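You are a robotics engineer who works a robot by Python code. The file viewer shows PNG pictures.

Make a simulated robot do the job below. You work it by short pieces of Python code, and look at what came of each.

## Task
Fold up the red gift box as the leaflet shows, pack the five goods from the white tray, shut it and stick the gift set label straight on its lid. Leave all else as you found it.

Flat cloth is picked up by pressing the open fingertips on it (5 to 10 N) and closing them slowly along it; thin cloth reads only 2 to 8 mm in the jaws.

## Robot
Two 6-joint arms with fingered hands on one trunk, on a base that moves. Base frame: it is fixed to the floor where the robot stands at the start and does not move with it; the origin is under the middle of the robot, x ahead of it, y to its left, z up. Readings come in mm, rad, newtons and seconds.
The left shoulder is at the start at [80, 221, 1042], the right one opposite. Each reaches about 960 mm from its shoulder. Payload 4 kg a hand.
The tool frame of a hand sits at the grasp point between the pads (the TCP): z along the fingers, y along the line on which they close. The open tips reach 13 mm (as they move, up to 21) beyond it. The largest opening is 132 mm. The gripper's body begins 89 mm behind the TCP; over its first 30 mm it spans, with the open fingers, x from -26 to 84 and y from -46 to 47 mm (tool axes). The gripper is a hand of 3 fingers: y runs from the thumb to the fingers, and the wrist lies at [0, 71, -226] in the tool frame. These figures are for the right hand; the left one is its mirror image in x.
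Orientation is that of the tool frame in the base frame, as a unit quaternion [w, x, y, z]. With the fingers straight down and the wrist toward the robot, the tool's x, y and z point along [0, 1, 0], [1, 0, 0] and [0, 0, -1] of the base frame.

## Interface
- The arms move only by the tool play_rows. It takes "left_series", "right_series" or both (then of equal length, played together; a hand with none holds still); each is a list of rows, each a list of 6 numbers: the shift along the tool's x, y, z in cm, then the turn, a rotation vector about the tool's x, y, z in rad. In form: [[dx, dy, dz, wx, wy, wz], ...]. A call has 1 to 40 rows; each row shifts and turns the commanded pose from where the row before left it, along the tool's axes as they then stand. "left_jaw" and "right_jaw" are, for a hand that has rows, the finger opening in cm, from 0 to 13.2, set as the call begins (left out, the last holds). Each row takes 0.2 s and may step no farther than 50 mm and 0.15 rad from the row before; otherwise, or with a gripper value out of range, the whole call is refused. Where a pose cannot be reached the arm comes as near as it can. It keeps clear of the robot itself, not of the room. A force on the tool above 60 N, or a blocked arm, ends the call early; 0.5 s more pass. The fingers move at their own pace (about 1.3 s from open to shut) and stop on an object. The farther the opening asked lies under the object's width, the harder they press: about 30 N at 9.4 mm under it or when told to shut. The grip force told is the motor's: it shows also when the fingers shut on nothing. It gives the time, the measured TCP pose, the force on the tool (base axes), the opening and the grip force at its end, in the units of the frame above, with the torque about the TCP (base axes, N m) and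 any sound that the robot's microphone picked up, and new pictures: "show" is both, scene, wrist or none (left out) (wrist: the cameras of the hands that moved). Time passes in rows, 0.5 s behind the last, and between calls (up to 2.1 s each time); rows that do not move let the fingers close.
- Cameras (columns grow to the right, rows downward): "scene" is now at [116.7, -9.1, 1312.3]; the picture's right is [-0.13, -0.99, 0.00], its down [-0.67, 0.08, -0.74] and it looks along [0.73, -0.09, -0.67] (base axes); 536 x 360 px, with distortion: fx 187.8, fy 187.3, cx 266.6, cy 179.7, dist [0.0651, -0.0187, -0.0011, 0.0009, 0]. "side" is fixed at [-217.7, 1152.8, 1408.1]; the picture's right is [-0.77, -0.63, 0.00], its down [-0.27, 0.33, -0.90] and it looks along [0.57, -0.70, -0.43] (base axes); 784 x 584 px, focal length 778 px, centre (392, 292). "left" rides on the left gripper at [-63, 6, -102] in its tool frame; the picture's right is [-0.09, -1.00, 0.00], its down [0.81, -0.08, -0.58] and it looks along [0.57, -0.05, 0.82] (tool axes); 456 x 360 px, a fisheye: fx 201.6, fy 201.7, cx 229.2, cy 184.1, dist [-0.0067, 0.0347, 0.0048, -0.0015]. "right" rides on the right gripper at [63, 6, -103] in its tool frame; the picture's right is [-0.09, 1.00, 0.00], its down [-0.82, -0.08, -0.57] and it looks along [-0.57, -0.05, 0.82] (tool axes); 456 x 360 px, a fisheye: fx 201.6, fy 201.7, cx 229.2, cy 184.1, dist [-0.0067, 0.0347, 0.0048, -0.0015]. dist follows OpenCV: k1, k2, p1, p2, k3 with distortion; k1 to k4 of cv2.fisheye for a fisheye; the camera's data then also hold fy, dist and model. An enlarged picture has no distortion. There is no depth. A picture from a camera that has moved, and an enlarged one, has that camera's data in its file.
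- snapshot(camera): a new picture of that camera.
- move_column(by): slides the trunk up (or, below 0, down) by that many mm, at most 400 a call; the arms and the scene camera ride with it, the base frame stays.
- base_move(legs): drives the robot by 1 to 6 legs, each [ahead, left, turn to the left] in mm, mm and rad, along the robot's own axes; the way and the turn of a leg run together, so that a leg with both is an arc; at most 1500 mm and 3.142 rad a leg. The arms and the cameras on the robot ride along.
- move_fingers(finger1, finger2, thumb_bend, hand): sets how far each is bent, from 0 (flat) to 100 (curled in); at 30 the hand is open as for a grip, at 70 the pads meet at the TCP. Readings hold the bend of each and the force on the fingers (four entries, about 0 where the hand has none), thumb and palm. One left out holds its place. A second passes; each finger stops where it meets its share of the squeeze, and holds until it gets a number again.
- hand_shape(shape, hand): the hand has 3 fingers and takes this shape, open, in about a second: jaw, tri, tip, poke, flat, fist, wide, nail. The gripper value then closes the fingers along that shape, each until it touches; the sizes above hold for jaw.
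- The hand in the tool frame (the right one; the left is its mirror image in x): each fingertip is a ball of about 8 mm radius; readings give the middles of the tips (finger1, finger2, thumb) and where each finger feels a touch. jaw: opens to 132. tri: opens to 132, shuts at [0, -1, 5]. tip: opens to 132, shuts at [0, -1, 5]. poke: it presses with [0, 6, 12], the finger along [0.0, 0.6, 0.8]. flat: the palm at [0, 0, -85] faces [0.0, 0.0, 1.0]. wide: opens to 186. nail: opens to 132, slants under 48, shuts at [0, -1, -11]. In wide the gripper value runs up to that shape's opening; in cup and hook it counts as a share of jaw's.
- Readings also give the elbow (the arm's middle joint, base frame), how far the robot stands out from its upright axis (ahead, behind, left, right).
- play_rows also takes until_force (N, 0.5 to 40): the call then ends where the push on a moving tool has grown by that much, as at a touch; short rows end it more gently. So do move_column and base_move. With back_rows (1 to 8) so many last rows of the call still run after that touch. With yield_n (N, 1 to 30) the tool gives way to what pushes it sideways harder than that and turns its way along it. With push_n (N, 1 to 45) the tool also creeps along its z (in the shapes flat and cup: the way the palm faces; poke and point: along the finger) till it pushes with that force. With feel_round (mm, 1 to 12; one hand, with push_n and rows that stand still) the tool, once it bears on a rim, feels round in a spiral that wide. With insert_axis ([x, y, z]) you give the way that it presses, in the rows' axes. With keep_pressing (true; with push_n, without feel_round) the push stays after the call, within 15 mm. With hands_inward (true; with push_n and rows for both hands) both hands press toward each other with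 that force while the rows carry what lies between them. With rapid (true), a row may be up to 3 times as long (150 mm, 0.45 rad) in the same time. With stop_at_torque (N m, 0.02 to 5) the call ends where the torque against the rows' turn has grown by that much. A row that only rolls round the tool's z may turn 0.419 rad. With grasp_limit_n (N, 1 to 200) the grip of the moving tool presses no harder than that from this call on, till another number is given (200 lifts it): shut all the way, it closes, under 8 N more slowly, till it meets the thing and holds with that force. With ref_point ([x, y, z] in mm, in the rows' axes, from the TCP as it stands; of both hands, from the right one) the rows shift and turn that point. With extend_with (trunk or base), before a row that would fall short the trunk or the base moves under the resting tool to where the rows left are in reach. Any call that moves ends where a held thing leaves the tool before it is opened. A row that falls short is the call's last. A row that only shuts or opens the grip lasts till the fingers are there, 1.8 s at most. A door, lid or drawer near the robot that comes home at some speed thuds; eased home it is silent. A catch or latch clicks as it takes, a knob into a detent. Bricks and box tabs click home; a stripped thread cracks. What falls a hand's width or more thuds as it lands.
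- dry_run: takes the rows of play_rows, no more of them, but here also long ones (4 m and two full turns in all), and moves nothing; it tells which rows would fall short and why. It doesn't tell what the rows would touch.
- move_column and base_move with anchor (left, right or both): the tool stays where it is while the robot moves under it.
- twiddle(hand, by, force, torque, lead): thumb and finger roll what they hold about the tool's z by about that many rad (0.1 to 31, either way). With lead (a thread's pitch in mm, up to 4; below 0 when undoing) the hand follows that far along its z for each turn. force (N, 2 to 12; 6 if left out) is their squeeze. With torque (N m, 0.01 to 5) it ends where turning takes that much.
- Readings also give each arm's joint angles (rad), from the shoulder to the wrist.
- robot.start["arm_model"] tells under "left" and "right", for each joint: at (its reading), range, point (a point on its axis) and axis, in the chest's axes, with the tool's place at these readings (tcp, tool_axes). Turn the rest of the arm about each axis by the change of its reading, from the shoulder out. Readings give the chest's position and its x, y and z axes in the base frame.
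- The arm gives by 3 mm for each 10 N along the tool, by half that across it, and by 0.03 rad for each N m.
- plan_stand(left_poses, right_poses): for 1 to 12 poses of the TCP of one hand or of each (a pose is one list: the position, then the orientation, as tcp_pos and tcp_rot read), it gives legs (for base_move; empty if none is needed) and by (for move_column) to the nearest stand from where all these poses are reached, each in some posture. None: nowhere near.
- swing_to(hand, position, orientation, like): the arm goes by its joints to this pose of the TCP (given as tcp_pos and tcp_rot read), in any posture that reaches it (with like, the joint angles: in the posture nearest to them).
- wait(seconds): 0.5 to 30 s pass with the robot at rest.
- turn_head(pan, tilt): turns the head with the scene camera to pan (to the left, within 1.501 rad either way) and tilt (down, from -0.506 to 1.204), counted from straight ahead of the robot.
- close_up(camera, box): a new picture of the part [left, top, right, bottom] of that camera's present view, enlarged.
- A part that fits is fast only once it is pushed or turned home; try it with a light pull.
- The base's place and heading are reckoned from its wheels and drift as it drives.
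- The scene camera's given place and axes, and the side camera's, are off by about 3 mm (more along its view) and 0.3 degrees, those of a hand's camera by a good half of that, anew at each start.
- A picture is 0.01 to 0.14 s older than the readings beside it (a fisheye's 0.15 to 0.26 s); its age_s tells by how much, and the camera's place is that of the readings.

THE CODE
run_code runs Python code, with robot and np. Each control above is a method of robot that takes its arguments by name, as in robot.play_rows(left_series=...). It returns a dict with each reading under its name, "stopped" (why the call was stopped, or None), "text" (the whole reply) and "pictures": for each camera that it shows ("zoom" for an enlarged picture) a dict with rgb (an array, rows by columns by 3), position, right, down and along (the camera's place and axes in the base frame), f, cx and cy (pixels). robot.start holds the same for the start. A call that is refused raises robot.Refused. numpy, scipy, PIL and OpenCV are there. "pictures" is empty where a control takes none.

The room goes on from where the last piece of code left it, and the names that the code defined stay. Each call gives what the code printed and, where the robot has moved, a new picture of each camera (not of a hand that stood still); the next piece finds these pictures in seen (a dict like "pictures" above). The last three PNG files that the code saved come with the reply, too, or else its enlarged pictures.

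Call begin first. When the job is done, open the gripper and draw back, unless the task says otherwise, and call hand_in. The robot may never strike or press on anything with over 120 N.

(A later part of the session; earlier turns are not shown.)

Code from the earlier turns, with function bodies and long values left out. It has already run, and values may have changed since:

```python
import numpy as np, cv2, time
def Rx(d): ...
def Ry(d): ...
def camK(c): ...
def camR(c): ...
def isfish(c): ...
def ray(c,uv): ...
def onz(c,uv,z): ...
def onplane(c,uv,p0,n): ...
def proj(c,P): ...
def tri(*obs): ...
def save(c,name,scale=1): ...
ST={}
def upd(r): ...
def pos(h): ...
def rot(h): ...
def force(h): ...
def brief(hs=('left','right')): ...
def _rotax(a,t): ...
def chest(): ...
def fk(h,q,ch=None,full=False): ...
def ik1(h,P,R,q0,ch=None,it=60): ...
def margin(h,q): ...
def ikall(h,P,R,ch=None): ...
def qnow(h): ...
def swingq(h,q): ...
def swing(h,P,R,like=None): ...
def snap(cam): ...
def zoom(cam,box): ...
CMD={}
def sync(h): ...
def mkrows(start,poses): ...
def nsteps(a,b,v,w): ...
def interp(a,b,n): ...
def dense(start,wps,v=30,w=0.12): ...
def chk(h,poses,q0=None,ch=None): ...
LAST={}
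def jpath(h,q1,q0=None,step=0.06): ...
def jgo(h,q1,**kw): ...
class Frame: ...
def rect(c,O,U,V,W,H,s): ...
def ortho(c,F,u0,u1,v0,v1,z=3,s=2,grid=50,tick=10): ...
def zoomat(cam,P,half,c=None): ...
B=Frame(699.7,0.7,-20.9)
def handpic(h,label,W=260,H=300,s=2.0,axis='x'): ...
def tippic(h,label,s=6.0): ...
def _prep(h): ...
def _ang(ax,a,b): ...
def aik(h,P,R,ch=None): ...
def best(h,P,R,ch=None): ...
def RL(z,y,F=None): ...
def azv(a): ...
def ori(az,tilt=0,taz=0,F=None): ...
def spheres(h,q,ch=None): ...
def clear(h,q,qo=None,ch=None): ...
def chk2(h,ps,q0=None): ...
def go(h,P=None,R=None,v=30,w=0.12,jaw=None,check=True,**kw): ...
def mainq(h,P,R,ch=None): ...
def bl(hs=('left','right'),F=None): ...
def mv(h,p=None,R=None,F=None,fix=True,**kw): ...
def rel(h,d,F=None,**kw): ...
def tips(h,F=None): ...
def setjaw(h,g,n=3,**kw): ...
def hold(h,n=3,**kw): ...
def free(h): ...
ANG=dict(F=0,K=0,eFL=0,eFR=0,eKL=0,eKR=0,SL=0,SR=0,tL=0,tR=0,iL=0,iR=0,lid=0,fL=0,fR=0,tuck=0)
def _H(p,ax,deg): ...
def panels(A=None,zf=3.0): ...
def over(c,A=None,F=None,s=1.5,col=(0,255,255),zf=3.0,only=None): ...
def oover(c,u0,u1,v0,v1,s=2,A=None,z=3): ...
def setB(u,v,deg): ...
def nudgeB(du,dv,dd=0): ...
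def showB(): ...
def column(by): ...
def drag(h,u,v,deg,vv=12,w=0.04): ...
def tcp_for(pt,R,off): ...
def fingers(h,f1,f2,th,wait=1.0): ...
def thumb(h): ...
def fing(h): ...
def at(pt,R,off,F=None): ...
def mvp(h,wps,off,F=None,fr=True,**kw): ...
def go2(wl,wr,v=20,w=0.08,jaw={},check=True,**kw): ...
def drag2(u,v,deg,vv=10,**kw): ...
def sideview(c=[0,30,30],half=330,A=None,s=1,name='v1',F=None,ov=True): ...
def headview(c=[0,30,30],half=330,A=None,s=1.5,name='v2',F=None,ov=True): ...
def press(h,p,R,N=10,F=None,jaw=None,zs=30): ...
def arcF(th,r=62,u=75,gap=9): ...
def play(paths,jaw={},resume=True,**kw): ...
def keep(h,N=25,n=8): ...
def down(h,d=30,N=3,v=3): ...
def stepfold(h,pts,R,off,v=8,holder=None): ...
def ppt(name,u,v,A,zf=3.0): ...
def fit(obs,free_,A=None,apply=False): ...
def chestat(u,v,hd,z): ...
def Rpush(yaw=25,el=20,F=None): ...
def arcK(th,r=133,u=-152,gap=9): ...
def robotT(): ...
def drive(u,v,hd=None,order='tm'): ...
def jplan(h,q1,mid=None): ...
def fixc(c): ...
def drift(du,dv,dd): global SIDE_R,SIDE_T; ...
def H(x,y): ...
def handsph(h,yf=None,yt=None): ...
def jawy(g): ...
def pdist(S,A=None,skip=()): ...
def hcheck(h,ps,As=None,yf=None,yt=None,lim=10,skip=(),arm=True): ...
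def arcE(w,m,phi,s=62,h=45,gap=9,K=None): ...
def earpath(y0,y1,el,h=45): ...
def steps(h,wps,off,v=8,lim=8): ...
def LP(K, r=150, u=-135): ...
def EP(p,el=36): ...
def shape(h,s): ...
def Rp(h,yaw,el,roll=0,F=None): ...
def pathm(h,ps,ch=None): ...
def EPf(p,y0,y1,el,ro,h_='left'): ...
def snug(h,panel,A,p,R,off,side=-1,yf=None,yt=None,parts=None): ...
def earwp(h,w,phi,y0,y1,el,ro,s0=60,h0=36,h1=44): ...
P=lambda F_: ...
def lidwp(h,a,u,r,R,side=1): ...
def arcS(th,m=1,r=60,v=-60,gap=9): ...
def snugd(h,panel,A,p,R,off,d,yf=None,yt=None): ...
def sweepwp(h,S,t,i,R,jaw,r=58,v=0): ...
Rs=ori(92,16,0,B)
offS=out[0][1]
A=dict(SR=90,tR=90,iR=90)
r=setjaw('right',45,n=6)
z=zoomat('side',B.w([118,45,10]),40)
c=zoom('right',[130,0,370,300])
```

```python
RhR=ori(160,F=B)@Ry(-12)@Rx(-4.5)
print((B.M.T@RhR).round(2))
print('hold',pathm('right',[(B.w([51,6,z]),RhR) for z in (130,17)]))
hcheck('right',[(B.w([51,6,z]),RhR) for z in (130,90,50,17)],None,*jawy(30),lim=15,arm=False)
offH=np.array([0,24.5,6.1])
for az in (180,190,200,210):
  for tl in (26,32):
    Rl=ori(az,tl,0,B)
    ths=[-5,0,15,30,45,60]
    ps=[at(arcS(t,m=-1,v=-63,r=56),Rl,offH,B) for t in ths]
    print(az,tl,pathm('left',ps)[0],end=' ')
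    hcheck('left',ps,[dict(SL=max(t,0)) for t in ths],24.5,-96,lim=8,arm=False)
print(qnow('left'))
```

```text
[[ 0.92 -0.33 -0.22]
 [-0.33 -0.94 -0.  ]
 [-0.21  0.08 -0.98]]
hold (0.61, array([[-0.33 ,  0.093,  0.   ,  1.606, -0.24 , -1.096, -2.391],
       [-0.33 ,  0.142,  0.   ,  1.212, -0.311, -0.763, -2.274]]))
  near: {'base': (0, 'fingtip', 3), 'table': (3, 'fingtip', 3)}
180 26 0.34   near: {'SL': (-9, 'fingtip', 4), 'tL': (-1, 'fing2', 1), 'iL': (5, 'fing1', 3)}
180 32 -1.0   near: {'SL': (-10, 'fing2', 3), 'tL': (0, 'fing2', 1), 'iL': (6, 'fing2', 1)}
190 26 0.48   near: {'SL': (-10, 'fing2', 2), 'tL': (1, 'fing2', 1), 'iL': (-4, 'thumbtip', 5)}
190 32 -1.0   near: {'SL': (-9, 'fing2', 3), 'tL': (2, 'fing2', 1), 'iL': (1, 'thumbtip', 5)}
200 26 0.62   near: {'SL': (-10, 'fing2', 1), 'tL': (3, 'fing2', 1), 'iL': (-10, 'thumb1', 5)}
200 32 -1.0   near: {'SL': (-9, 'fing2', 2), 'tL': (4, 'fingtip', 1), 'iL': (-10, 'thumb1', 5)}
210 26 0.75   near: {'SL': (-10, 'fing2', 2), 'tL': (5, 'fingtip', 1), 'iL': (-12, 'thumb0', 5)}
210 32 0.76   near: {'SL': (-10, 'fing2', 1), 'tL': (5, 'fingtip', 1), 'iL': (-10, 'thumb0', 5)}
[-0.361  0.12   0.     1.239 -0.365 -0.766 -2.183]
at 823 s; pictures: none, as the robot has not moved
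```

```python
sync('left'); rel('left',[0,0,14],v=4); mv('left',[-53,6,135],None,F=B,v=20)
Rl=ori(186,26,0,B)
mv('left',[-185,-110,120],Rl,F=B)
mv('right',[51,6,135],RhR,F=B,jaw=30,grasp_limit_n=28)
mv('right',[51,6,30],RhR,F=B,v=20)
down('right',22,3); keep('right',26)
sideview([-30,0,40],260); headview([-30,0,40],260)
```

```text
(resume after held-stop) stopped: stopped in row 7 (right hand): the force on the tool changed by as much as was asked; the commanded pose now l
right p [50.8  5.2 20.1] cmd [50.8  5.2 20.1] z [-0.22  0.02 -0.98] y [-0.33 -0.94  0.06] F [ 5.9 -1.2 20.7] gap 27.7 gf 0.1 ff [5.7, 0.0, 0.0, 0.0, 20.0, 0.1] m 0.75
at 838 s; pictures: scene, right, left, side, v1.png, v2.png
```

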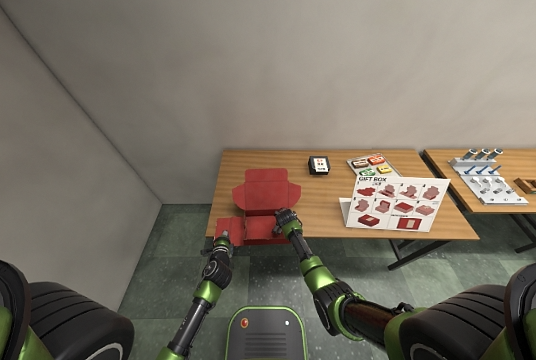

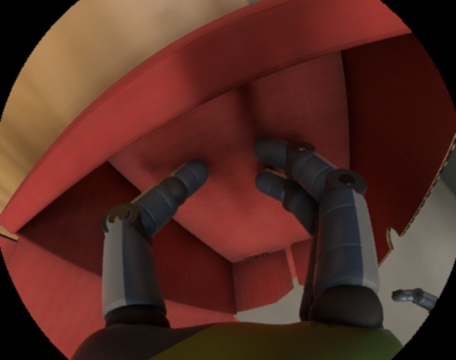

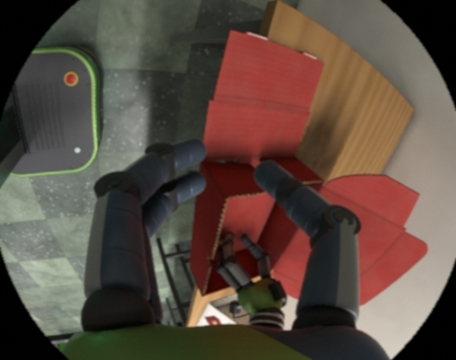

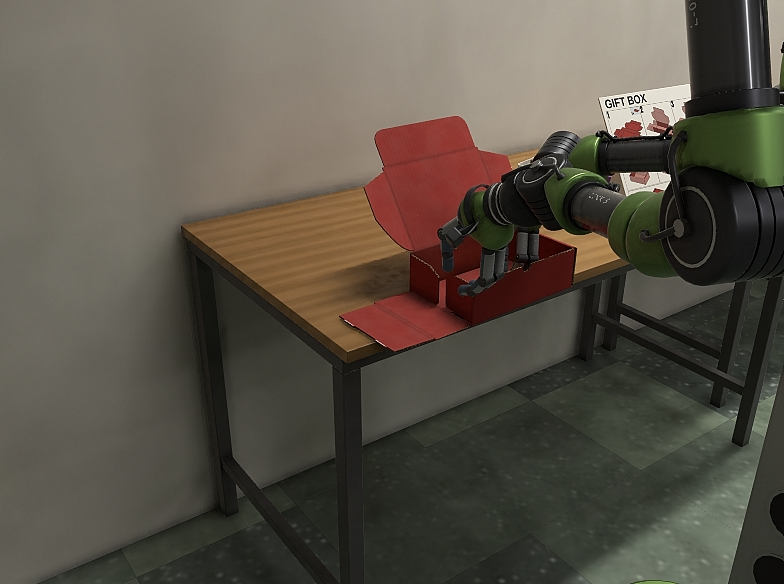

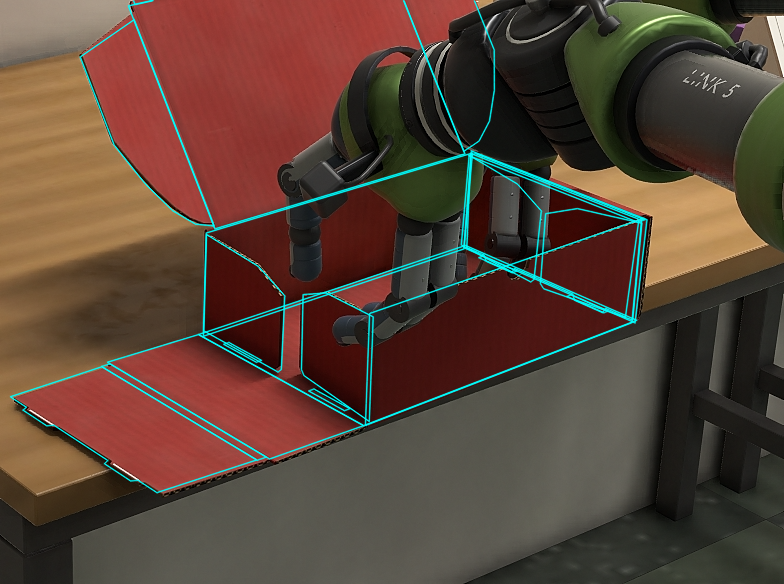

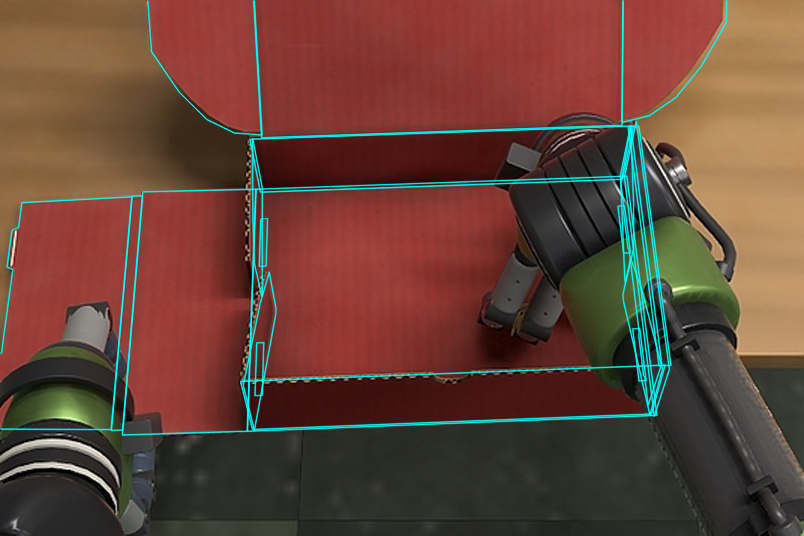

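```python
print(ST.get('right_still pressing with'),tips('right',B).round(1))
fingers('left',60,60,10); print(ST['left_fingertips'])
offH=fing('left')
wps=[([-184,-125,40],Rl),([-184,-115,-18],Rl),([-182,-63,-16],Rl)]
print(mvp('left',wps,offH,B,dry=True))
mvp('left',wps,offH,B,v=15)
bl(F=B); print(tips('left',B).round(1))
sideview([-130,0,20],200)
```

```text
26 [[ 52.7 -19.9  12.9]
 [ 30.8 -11.9  18.7]
 [ 56.9  26.5  14.3]]
[[-12.5, 25.2, 4.7], [12.2, 25.1, 6.6], [-0.2, -95.5, -6.8]]
{'e': 0.0, 'm': 0.66, 'jump': 0.15, 'arm': 173, 'room': 79, 'q': array([-0.23, -0.23,  0.  ,  1.38, -1.49, -0.31, -1.46])}
left p [-183.6  -45.8   -1.4] cmd [-184.5  -43.     0. ] z [ 0.    0.44 -0.9 ] y [ 0.11 -0.89 -0.44] F [-0.3 -0.9 -0.6] gap 106.4 gf 0.7 ff [0.1, 1.0, 0.0, 0.0, 0.0, 0.0] m 0.91
right p [51.4  5.  19.3] cmd [50.8  5.2 20.1] z [-0.21  0.02 -0.98] y [-0.33 -0.94  0.05] F [ 4.9 -7.1 26.2] gap 29.3 gf 0.1 ff [0.0, 0.0, 0.1, 0.0, 25.6, 0.0] m 0.75
[[-193.3  -67.4  -17.2]
 [-169.2  -65.7  -17.5]
 [-193.8   36.5   46.4]]
at 844 s; pictures: scene, left, side, v1.png
```

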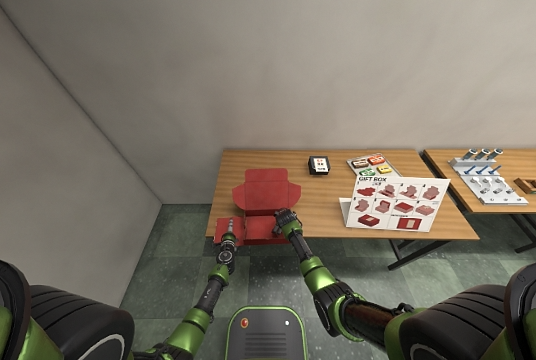

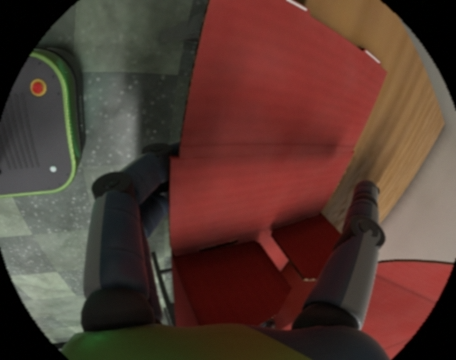

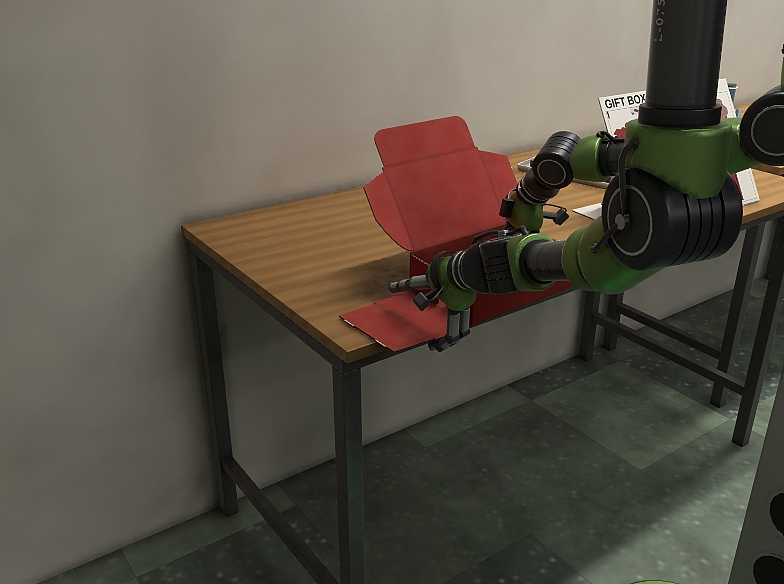

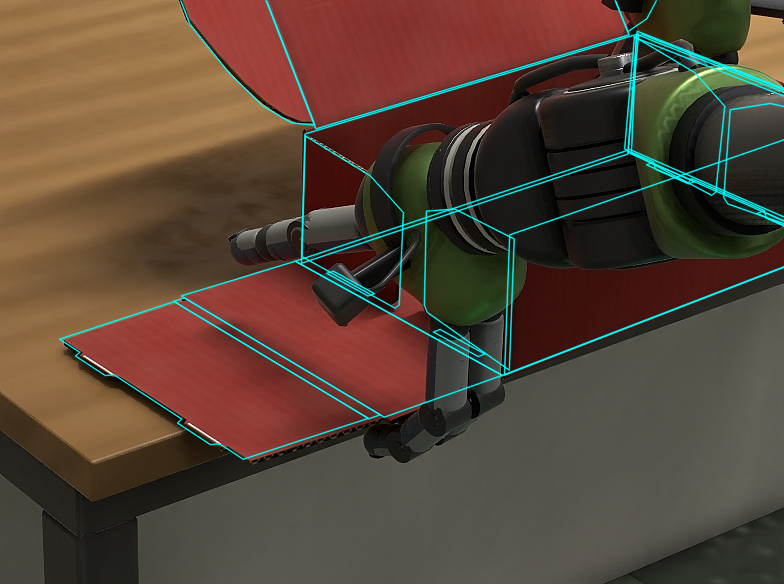

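```python
sync('right'); go('right',CMD['right'][0]+B.d([0,-1.5,0]),CMD['right'][1]@Rx(4),v=3); keep('right',26)
ok=steps('left',[(t,(arcS(t,m=-1,v=-63,r=56),Rl)) for t in (0,15,30,42)],offH,lim=8)
sideview([-130,0,40],200,dict(SL=50)); headview([-130,0,40],220,dict(SL=50))
```

```text
right p [48.2  1.7 16.8] cmd [48.2  1.7 16.8] z [-0.19  0.06 -0.98] y [-0.34 -0.94  0.01] F [ 1.7 -6.4 25. ] gap 30.1 gf 0.9 ff [22.3, 0.0, 0.0, 0.0, 4.6, 0.0] m 0.83
0 F [-0.3 -0.7 -1.9] [0.0, 1.8, 0.0, 0.0, 0.1, 0.0] at [-180.3  -62.9   -8.2] | other [ 0.1 -6.6 27.2]
15 F [-0.3 -1.9 -3.6] [0.1, 3.8, 0.1, 0.0, 0.0, 0.0] at [-182.6  -63.4    4.9] | other [ 0.2 -4.  24.5]
30 F [-0.7 -1.3 -3.7] [0.0, 3.4, 0.0, 0.0, 0.1, 0.0] at [-180.1  -65.2   21.1] | other [-0.3 -3.4 26.2]
42 F [-1.7 -1.5  0.1] [0.2, 4.0, 0.0, 0.1, 0.6, 0.0] at [-174.1  -62.1   31.7] | other [ 0.6 -3.1 24.7]
at 856 s; pictures: scene, right, left, side, v1.png, v2.png
```

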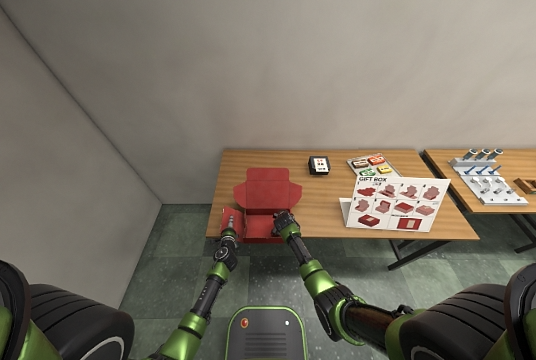

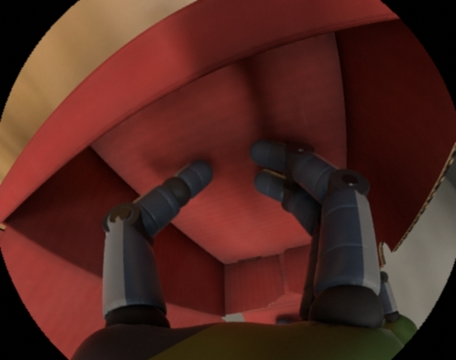

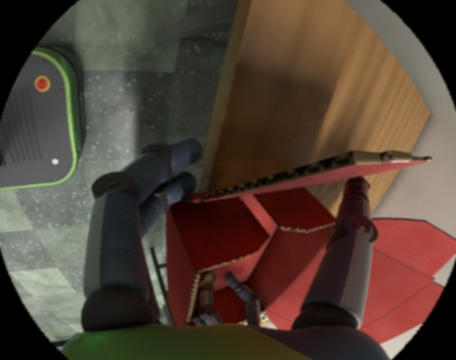

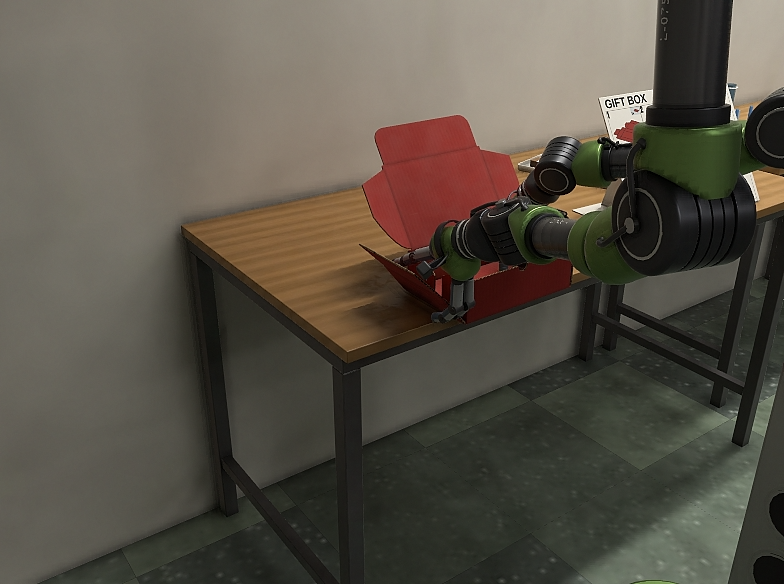

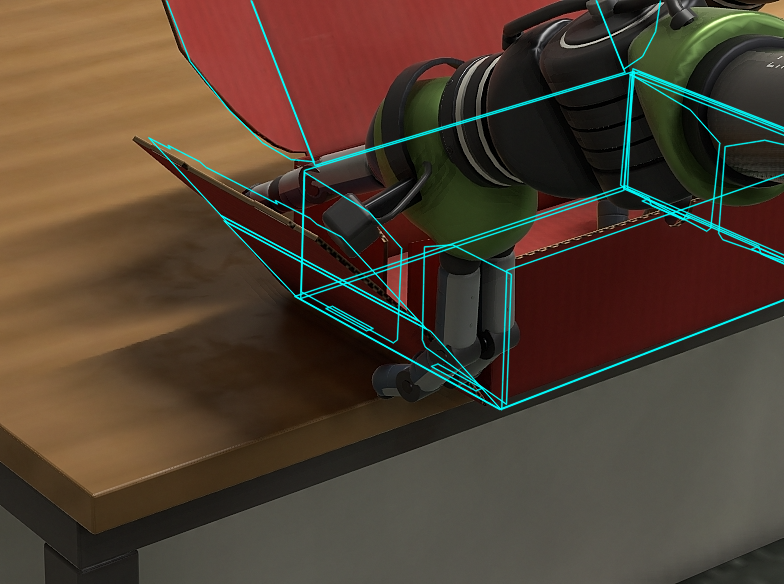

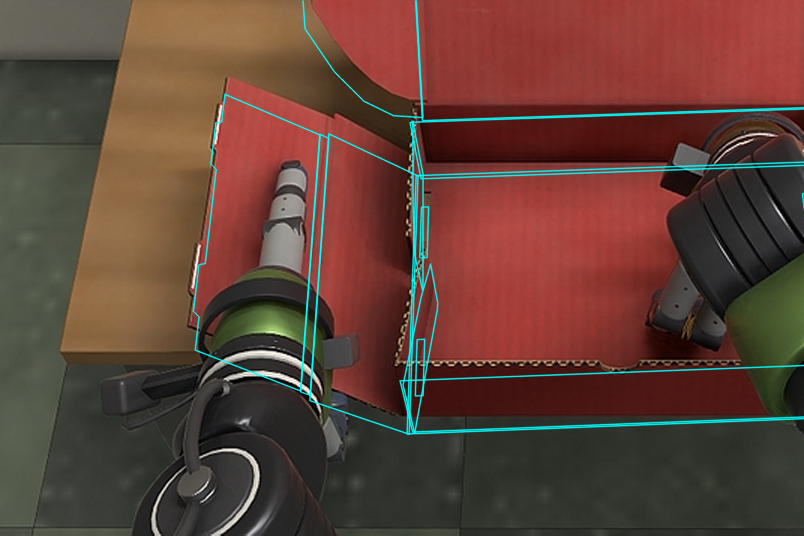

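```python
hc=LAST['head']; sc=LAST['side']
obs=[(hc,H(398,362),'F',(-123,-158,1.5)),(hc,H(415,102),'K',(-123,158,1.5)),(hc,H(228,77),'iL',(-282,76)),(hc,H(189,326),'iL',(-282,-76)),(hc,H(620,363),'F',(0,-158,1.5)),(hc,H(427,162),'base',(-121,80)),(sc,np.array([133,138.]),'iL',(-282,76))]
d=fit(obs,['du','dv','dd','SL'],dict(SL=48),apply=True); showB(); print(tips('left',B).round(1),tips('right',B).round(1))
save(over(hc,s=1.5),'v2'); save(over(sc,s=1),'v1')
```

```text
Traceback (most recent call last):
  File "code117", line 2, in <module>
    obs=[(hc,H(398,362),'F',(-123,-158,1.5)),(hc,H(415,102),'K',(-123,158,1.5)),(hc,H(228,77),'iL',(-282,76)),(hc,H(189,326),'iL',(-282,-76)),(hc,H(620,363),'F',(0,-158,1.5)),(hc,H(427,162),'base',(-121,80)),(sc,np.array([133,138.]),'iL',(-282,76))]
             ~^^^^^^^^^
  File "code56", line 2, in H
    def H(x,y): return ((x+.5)*k-.5,(y+.5)*k-.5)
                        ~~~~~~^~
TypeError: can't multiply sequence by non-int of type 'float'
at 856 s; pictures: none, as the robot has not moved
```

```python
def H(x,y,s=1.5): return np.array([(x+.5)/s-.5,(y+.5)/s-.5])
obs=[(hc,H(398,362),'F',(-123,-158,1.5)),(hc,H(415,102),'K',(-123,158,1.5)),(hc,H(228,77),'iL',(-282,76)),(hc,H(189,326),'iL',(-282,-76)),(hc,H(620,363),'F',(0,-158,1.5)),(hc,H(427,162),'base',(-121,80)),(sc,np.array([133,138.]),'iL',(-282,76))]
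d=fit(obs,['du','dv','dd','SL'],dict(SL=48),apply=True); showB(); print(tips('left',B).round(1),tips('right',B).round(1))
save(over(hc,s=1.5),'v2'); save(over(sc,s=1),'v1')
```

```text
{'du': 0.4, 'dv': 7.1, 'dd': -1.7, 'SL': 48.3} res mm [-0.8  0.9  0.   1.  -0.9 -0.9 -0.3  0.2  1.5 -0.7  1.   0.2 -0.9 -1.4]
B in T [325.7  41.6   0. ] 0.4
[[-184.6  -76.3   32. ]
 [-160.   -76.6   32.6]
 [-186.1   24.2   92.5]] [[ 50.9 -23.5  13.6]
 [ 28.1 -18.4  15.4]
 [ 51.2  18.8  15.6]]
at 856 s; pictures: v2.png, v1.png
```

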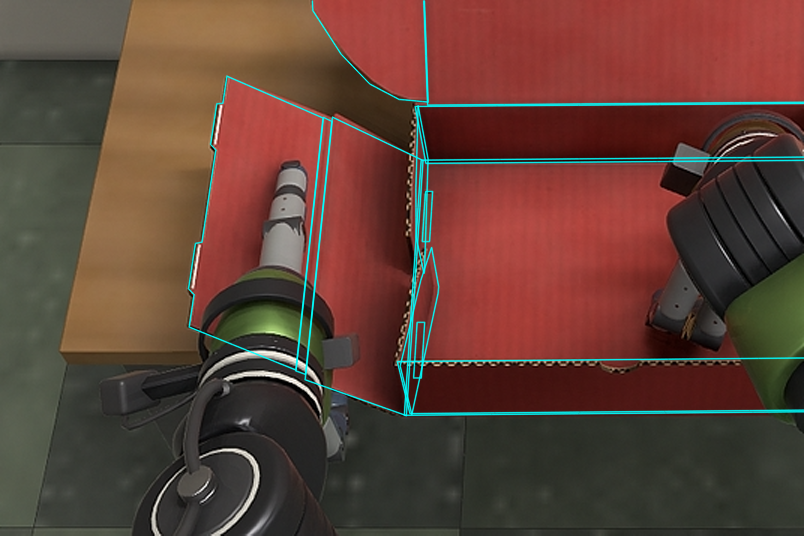

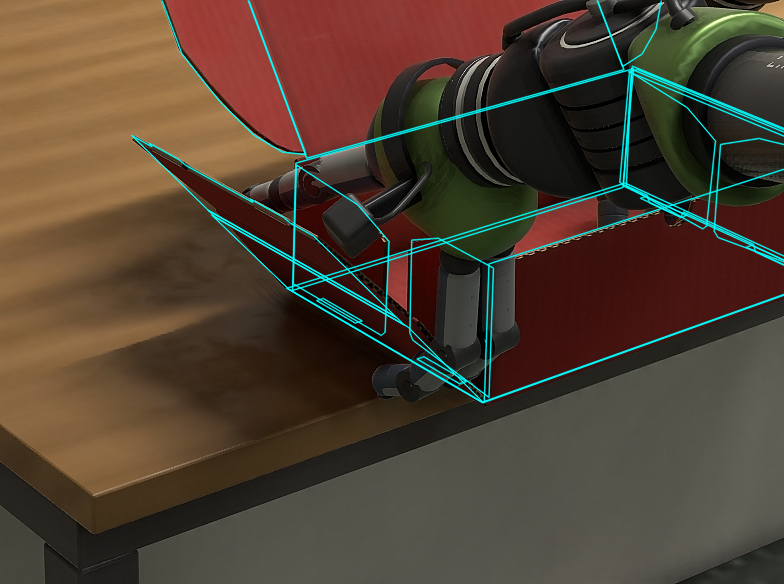

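```python
off2=np.array(ST['left_fingertips'][1],float)
def Rroll(ro,az=184,tl=28): return B.M@Ry(ro)@B.M.T@ori(az,tl,0,B)
for ro in (10,18,25):
    wp=[(arcS(t,m=-1,v=v,r=r),Rroll(ro*k)) for t,v,r,k in [(48,-74,48,0.3),(52,-70,52,0.6),(58,-68,54,0.8),(65,-68,55,1)]]
    ps=[at(p,R,off2,B) for p,R in wp]
    print(ro,mvp('left',wp,off2,B,dry=True,fr=False)); hcheck('left',ps,[dict(SL=t) for t in (48,52,58,65)],25,-95,lim=10,arm=True)
```

```text
10 {'e': 0.0, 'm': 0.86, 'jump': 0.09, 'arm': 124, 'room': 120, 'q': array([-0.37, -0.27,  0.  ,  1.6 , -1.22, -0.5 , -1.92])}
  near: {'SL': (-4, 'fing2', 2), 'tL': (7, 'fing1', 3), 'iL': (3, 'thumbtip', 3)}
18 {'e': 0.0, 'm': 0.86, 'jump': 0.09, 'arm': 111, 'room': 120, 'q': array([-0.46, -0.24,  0.  ,  1.56, -1.31, -0.62, -1.94])}
  near: {'SL': (-5, 'fing2', 2), 'tL': (8, 'fing1', 3)}
25 {'e': 0.0, 'm': 0.87, 'jump': 0.09, 'arm': 95, 'room': 120, 'q': array([-0.53, -0.2 ,  0.  ,  1.51, -1.37, -0.72, -1.97])}
  near: {'SL': (-5, 'fing2', 2), 'tL': (8, 'fing1', 3)}
at 856 s; pictures: none, as the robot has not moved
```

```python
wp=[(t,(arcS(t,m=-1,v=v,r=r),Rroll(ro,az,tl))) for t,v,r,ro,az,tl in [(48,-74,49,5,178,29),(52,-70,53,10,172,31),(58,-68,55,14,170,32),(65,-68,56,16,168,32)]]
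ps=[at(p,R,off2,B) for t,(p,R) in wp]
c=mvp('left',[w for t,w in wp],off2,B,dry=True,fr=False); print(c); w=hcheck('left',ps,[dict(SL=t) for t in (48,52,58,65)],25,-95,lim=10,arm=True)
if c['m']>0.2 and all(d>2 for n,(d,_,_) in w.items() if n not in('SL','tL')):
    ok=steps('left',wp,off2,lim=8)
    sideview([-130,0,40],200,dict(SL=65)); headview([-100,0,40],220,dict(SL=65))
```

```text
{'e': 0.0, 'm': 0.83, 'jump': 0.11, 'arm': 113, 'room': 121, 'q': array([-0.4 , -0.28,  0.  ,  1.58, -1.27, -0.36, -2.17])}
  near: {'SL': (-3, 'fing2', 0), 'tL': (7, 'fing1', 3)}
(resume after held-stop) 48 F [-1.  -1.1 -1.7] [0.0, 1.9, 0.1, 0.0, 0.1, 0.0] at [-166.3  -72.8   32.9] | other [ 0.2 -3.2 24.8]
52 F [-1.  -1.3 -0.9] [0.0, 1.6, 0.0, 0.1, 0.0, 0.0] at [-165.9  -67.7   38.2] | other [-0.3 -3.4 24.7]
58 F [-1.3 -1.  -2. ] [0.0, 2.0, 0.1, 0.0, 0.0, 0.0] at [-162.7  -67.1   43.7] | other [ 0.8 -3.9 25.1]
65 F [-1.2 -0.1 -1.5] [0.0, 1.7, 0.1, 0.0, 0.1, 0.1] at [-159.9  -68.    49.7] | other [ 0.  -4.4 24.4]
at 864 s; pictures: scene, left, side, v1.png, v2.png
```

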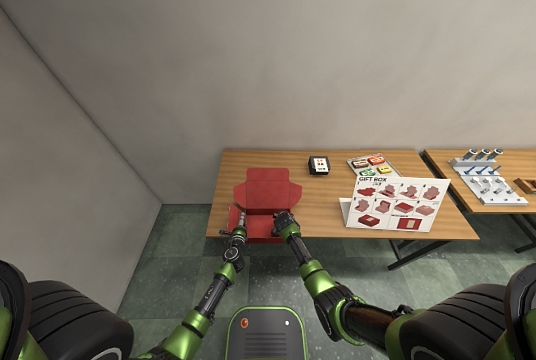

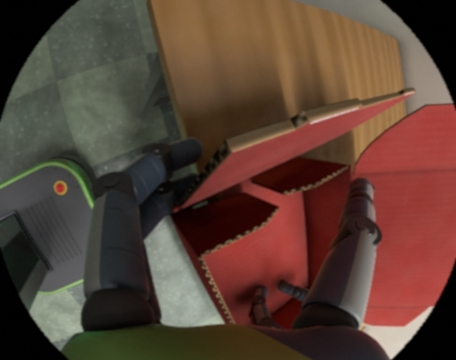

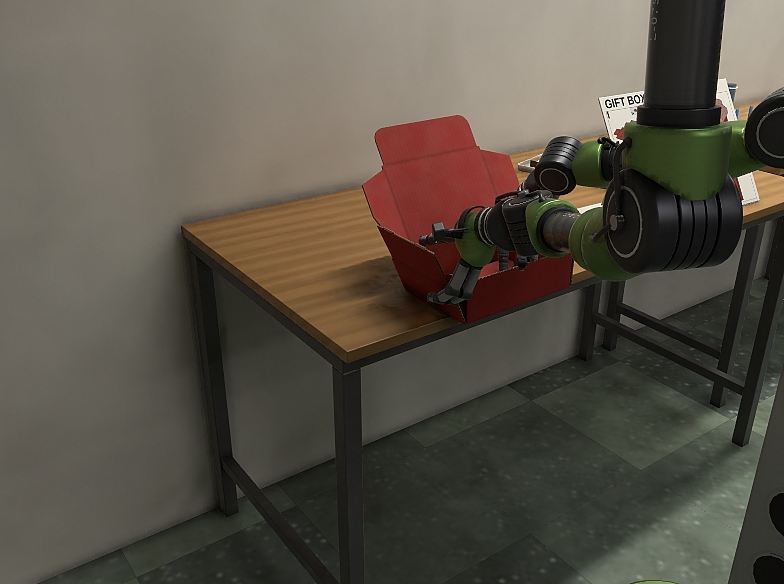

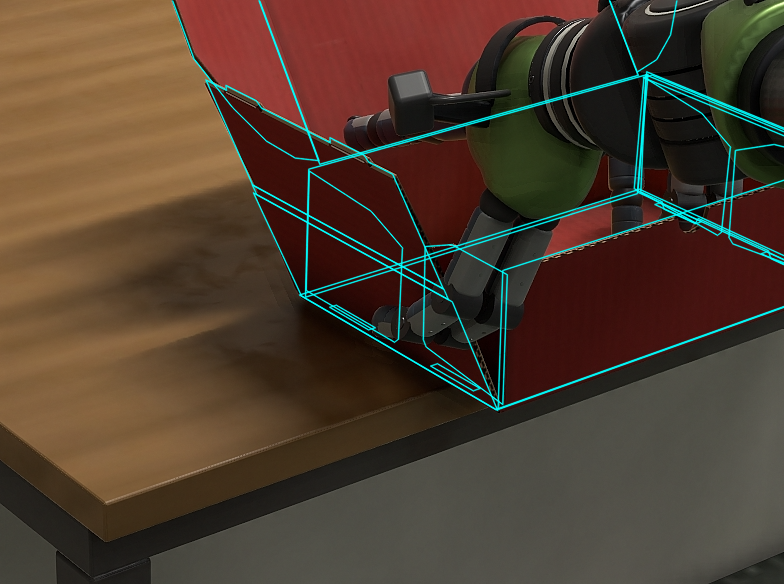

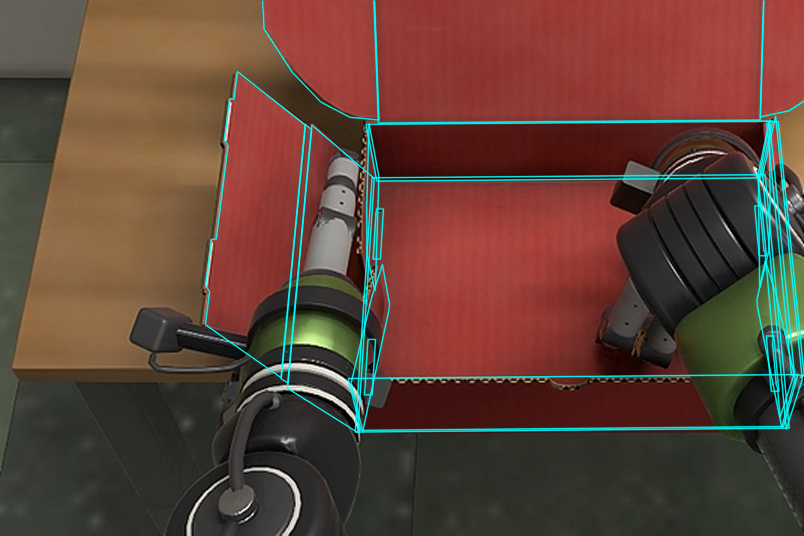

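```python
wp=[(arcS(t,m=-1,v=v,r=r),Rroll(ro,az,tl)) for t,v,r,ro,az,tl in [(50,-69,56,12,172,31),(35,-70,56,8,176,30),(22,-72,56,6,178,28),(22,-115,60,6,180,28)]]
mvp('left',wp,off2,B,v=10,fr=False)
mvp('left',[([-200,-150,110],Rl)],off2,B)
sideview([-130,0,40],200,dict(SL=34)); headview([-100,0,40],220,dict(SL=34)); bl(F=B)
```

```text
left p [-213.9 -124.9  126.3] cmd [-215.5 -127.9  125.1] z [-0.01  0.44 -0.9 ] y [ 0.13 -0.89 -0.43] F [0.3 0.6 0. ] gap 102.2 gf 0.0 ff [0.0, 0.0, 0.0, 0.1, 0.0, 0.0] m 0.57
right p [46.4 -1.1 17.7] cmd [46.5 -1.1 17.8] z [-0.2   0.06 -0.98] y [-0.31 -0.95  0.  ] F [ 0.7 -4.3 26.8] gap 30.1 gf 0.7 ff [17.1, 0.1, 0.0, 0.1, 9.7, 0.0] m 0.84
at 868 s; pictures: scene, left, side, v1.png, v2.png
```

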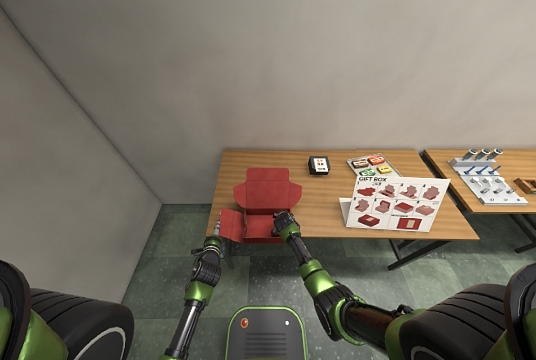

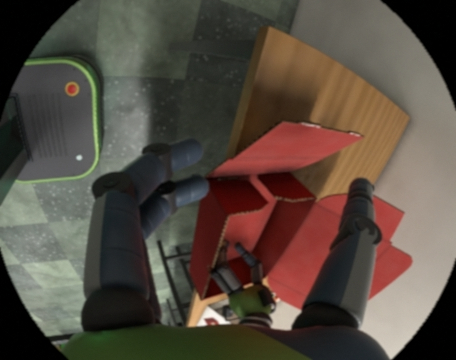

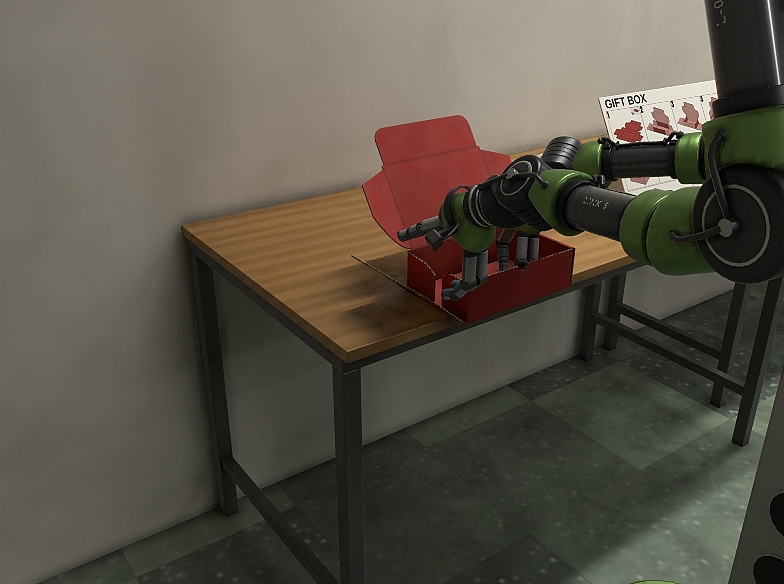

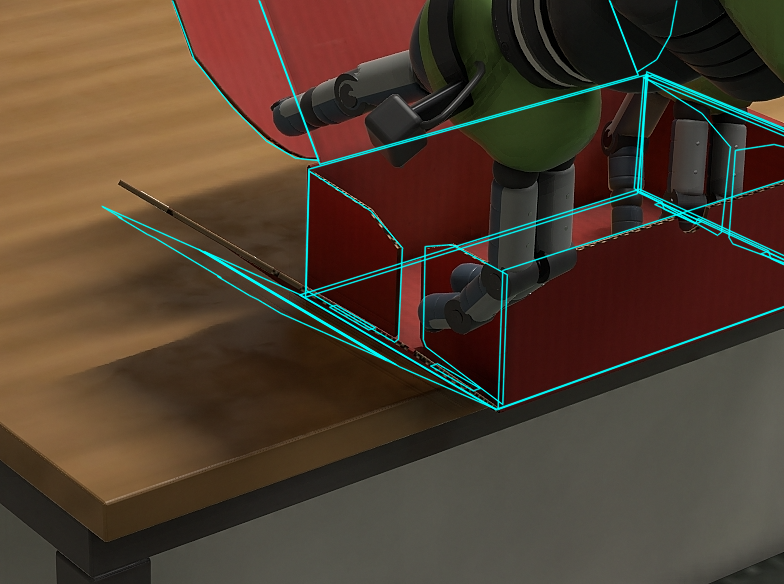

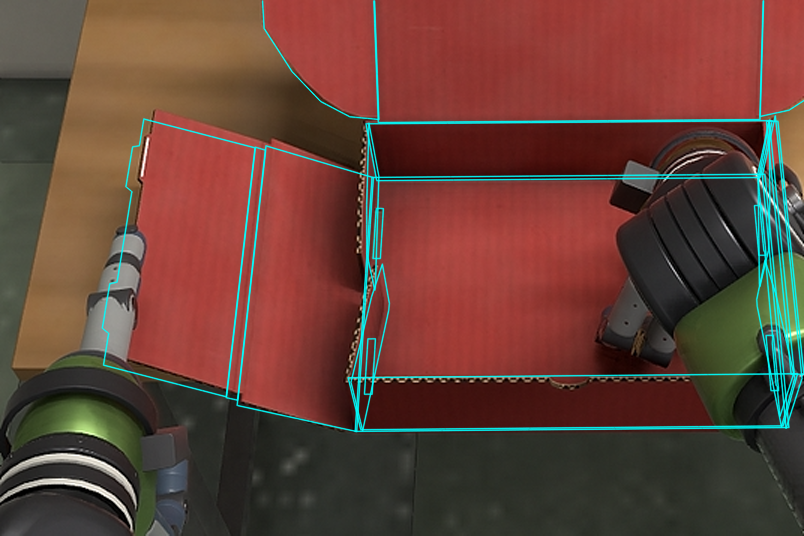

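```python
hc=LAST['head']; sc=LAST['side']
d=fit([(hc,H(156,110),'iL',(-282,76)),(sc,np.array([120,181.]),'iL',(-282,76))],['SL'],dict(SL=40),apply=True)
RsL=ori(268,16,0,B); J=96
statesL=[(41,0,0),(49,5,5),(59,10,10),(72,13,13),(88,14,14),(90,25,25),(90,35,35),(90,45,45),(90,55,55),(90,62,62),(90,67,67)]
outL=[sweepwp('left',*s,RsL,J) for s in statesL]
WL=[(o[0],RsL) for o in outL]
for s,w in zip(statesL,WL): print(s,w[0].round(1))
ps=[at(p,R,offS,B) for p,R in WL]
m,Q=pathm('left',ps); print(m); print([np.round(clear('left',q)) for q in Q])
Hs,N=handsph('left',*jawy(J)); Hr,Nr=handsph('right'); Sr=pos('right')+Hr[:,:3]@rot('right').T
print([round((np.linalg.norm((P+Hs[:,:3]@R.T)[:,None]-Sr[None],axis=2)-Hs[:,3][:,None]-Hr[:,3][None]).min()) for P,R in ps])
hcheck('left',ps,[o[2] for o in outL],*jawy(J),lim=12,arm=False); print(Q[0],qnow('left'))
```

```text
{'SL': 39.6} res mm [-0.6 -1.2 -1.7 -0.8]
(41, 0, 0) [-260.4    0.    78.7]
(49, 5, 5) [-234.1    0.   102.3]
(59, 10, 10) [-198.4    0.   120.6]
(72, 13, 13) [-156.5    0.   140.2]
(88, 14, 14) [-111.3    0.   141.1]
(90, 25, 25) [-86.2   0.  130.1]
(90, 35, 35) [-71.7   0.  114.8]
(90, 45, 45) [-63.1   0.   95.3]
(90, 55, 55) [-61.4   0.   73.7]
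(90, 62, 62) [-64.8   0.   58.7]
(90, 67, 67) [-69.4   0.   48.7]
0.32
[array([211., 152.]), array([191., 175.]), array([164., 193.]), array([135., 213.]), array([ 98., 214.]), array([ 71., 203.]), array([ 51., 188.]), array([ 32., 168.]), array([ 20., 146.]), array([ 18., 131.]), array([ 19., 122.])]
[210, 190, 162, 133, 96, 70, 49, 31, 19, 16, 17]
  near: {'iL': (0, 'fingtip', 6)}
[ 0.044  0.036  0.     1.514 -0.718 -1.301 -1.43 ] [-0.157 -0.55   0.     1.998 -0.675 -0.398 -2.339]
at 868 s; pictures: none, as the robot has not moved
```

```python
mv('left',[([-260,-130,190],Rl)],F=B)
mvp('left',[([-290,0,170],RsL)],offS,B,jaw=J)
mvp('left',[([-288,0,78],RsL)],offS,B,v=20)
ok=steps('left',list(zip(statesL,WL))[:5],offS,lim=7)
A=dict(SL=88,tL=14,iL=14)
sideview([-60,0,60],220,A); headview([-30,0,60],220,A); bl(F=B)
```

```text
Traceback (most recent call last):
  File "code123", line 1, in <module>
    mv('left',[([-260,-130,190],Rl)],F=B)
    ~~^^^^^^^^^^^^^^^^^^^^^^^^^^^^^^^^^^^
Exception: bad path {'e': 0.075, 'm': 0.0, 'jump': 0.26, 'arm': 203, 'room': 243, 'q': array([ 0.11, -0.59,  0.  ,  2.21, -0.02, -0.47, -3.  ])}
at 868 s; pictures: none, as the robot has not moved
```

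```python
wps=[([-235,-125,165],ori(200,22,0,B)),([-290,-90,200],ori(235,18,0,B)),([-345,0,185],RsL)]
ps=dense(CMD['left'],[(B.w(p),R) for p,R in wps]); print(chk2('left',ps)); hcheck('left',ps,None,55,-96,lim=25,arm=False)
mv('left',wps,F=B,jaw=J)
mvp('left',[([-288,0,78],RsL)],offS,B,v=20)
ok=steps('left',list(zip(statesL,WL))[:5],offS,lim=7)
A=dict(SL=88,tL=14,iL=14)
sideview([-60,0,60],220,A); headview([-30,0,60],220,A); bl(F=B)
```

```text
{'e': 0.0, 'm': 0.41, 'jump': 0.13, 'arm': 196, 'room': 240, 'q': array([ 0.12,  0.05,  0.  ,  1.8 , -0.66, -1.48, -1.68])}
  near: {}
(41, 0, 0) F [-0.4 -0.1  0.2] [0.1, 0.4, 0.0, 0.0, 0.1, 0.0] at [-255.6    0.9   78.3] | other [ 1.5 -4.2 25.2]
(49, 5, 5) F [-0.6  0.3  0.1] [0.0, 0.1, 0.1, 0.0, 0.1, 0.1] at [-230.     0.2  101.2] | other [ 0.9 -3.4 26.3]
(59, 10, 10) F [-0.5  0.2  0. ] [0.1, 0.6, 0.0, 0.1, 0.0, 0.0] at [-195.     0.7  120.4] | other [ 0.8 -4.  25.5]
(72, 13, 13) F [-1.  -0.  -0.2] [0.6, 0.0, 0.0, 0.0, 0.0, 0.0] at [-153.4   -0.2  141.4] | other [ 0.9 -4.7 26.1]
(88, 14, 14) F [-2.  -0.1 -0. ] [1.8, 0.1, 0.0, 0.0, 0.0, 0.0] at [-108.1    0.3  140.4] | other [ 0.6 -3.4 26.1]
left p [-163.6    0.9  145.3] cmd [-166.7    0.5  146.4] z [ 0.01  0.27 -0.96] y [ 1.   -0.04 -0.  ] F [-2.  -0.1 -0. ] gap 97.0 gf 0.0 ff [1.8, 0.1, 0.0, 0.0, 0.0, 0.0] m 0.33
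right p [47.4 -1.5 16.5] cmd [46.5 -1.1 17.8] z [-0.2   0.06 -0.98] y [-0.31 -0.95  0.  ] F [ 1.2 -4.  25.8] gap 30.1 gf 1.3 ff [16.4, 0.0, 0.0, 0.0, 9.4, 0.0] m 0.84
at 886 s; pictures: scene, left, side, v1.png, v2.png
```

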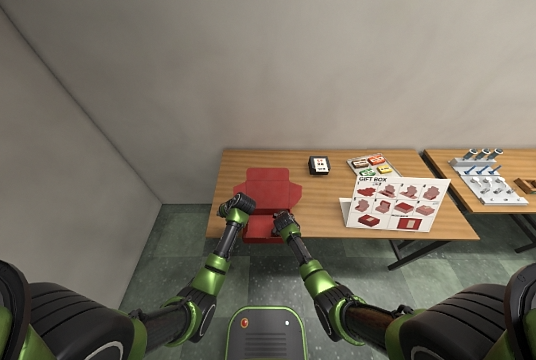

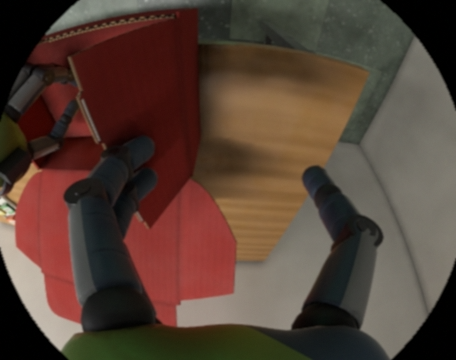

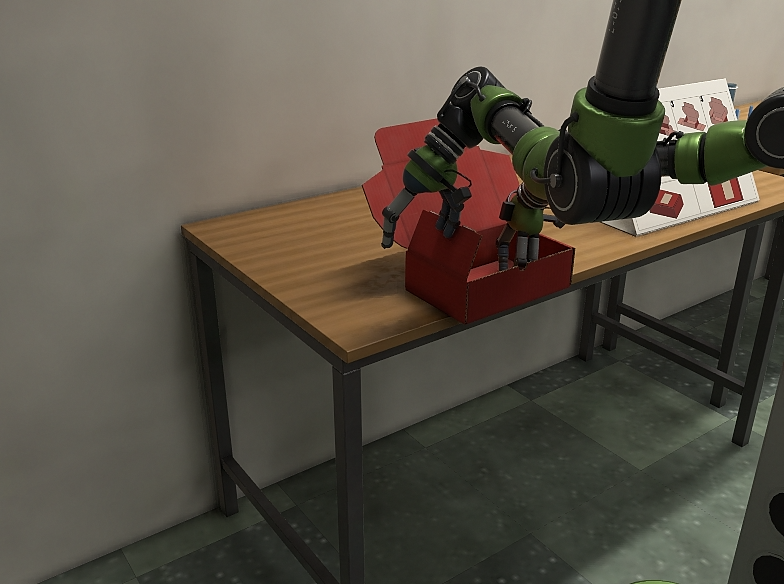

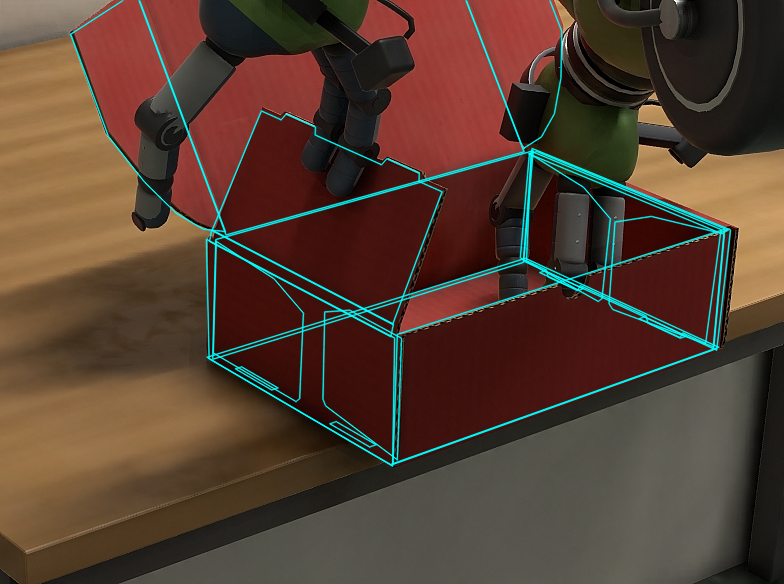

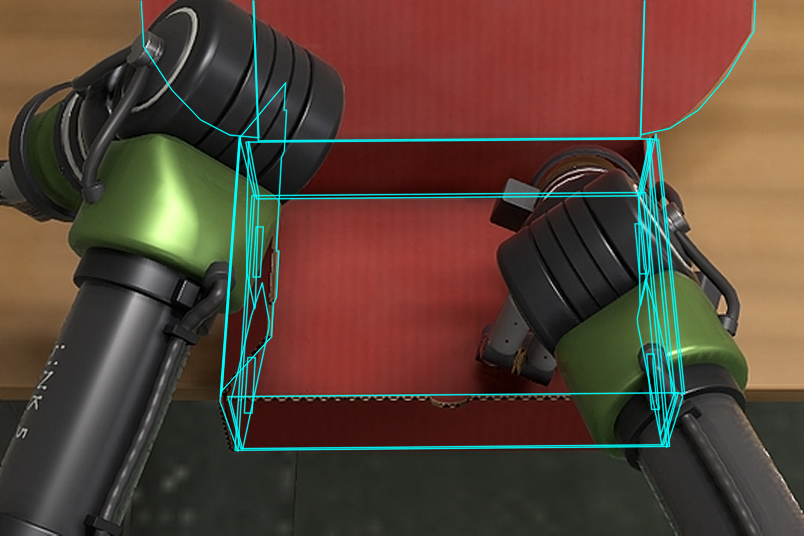

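```python
ok=steps('left',list(zip(statesL,WL))[5:],offS,lim=7)
A=dict(SL=90,tL=67,iL=67)
sideview([-60,0,60],220,A); headview([-30,0,60],220,A); bl(F=B)
```

```text
(90, 25, 25) F [-2.3 -0.1  0.8] [2.1, 0.0, 0.0, 0.0, 0.1, 0.0] at [-82.6   0.4 129.3] | other [ 0.7 -3.3 25.4]
(90, 35, 35) F [-0.9  0.1  1.3] [1.5, 0.1, 0.0, 0.0, 0.0, 0.0] at [-68.3   1.  115.4] | other [ 0.4 -4.  25.8]
(90, 45, 45) F [-0.8 -0.5  2. ] [1.4, 0.0, 0.0, 0.0, 0.0, 0.0] at [-58.2   0.7  96.4] | other [ 1.4 -3.9 25.7]
(90, 55, 55) F [0.6 0.  1.2] [1.3, 0.1, 0.0, 0.0, 0.1, 0.1] at [-58.3   1.1  74.9] | other [-0.1 -3.9 25.7]
(90, 62, 62) F [0.1 0.5 1.4] [1.2, 0.1, 0.0, 0.0, 0.0, 0.0] at [-61.5   0.4  59.1] | other [-0.3 -3.  26.1]
(90, 67, 67) F [ 0.3 -0.1  1.9] [2.1, 0.1, 0.1, 0.1, 0.0, 0.1] at [-64.8   0.5  48.6] | other [-0.1 -4.4 25.3]
left p [-120.3    1.    53.4] cmd [-124.8    0.5   54. ] z [ 0.01  0.27 -0.96] y [ 1.   -0.03 -0.  ] F [ 0.3 -0.1  1.9] gap 96.3 gf 0.0 ff [2.1, 0.1, 0.1, 0.1, 0.0, 0.1] m 0.48
right p [47.3 -1.5 16.5] cmd [46.5 -1.1 17.8] z [-0.2   0.06 -0.98] y [-0.31 -0.95  0.  ] F [ 0.6 -3.5 25.4] gap 30.1 gf 0.5 ff [16.2, 0.1, 0.1, 0.0, 9.3, 0.0] m 0.84
at 898 s; pictures: scene, left, side, v1.png, v2.png
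```

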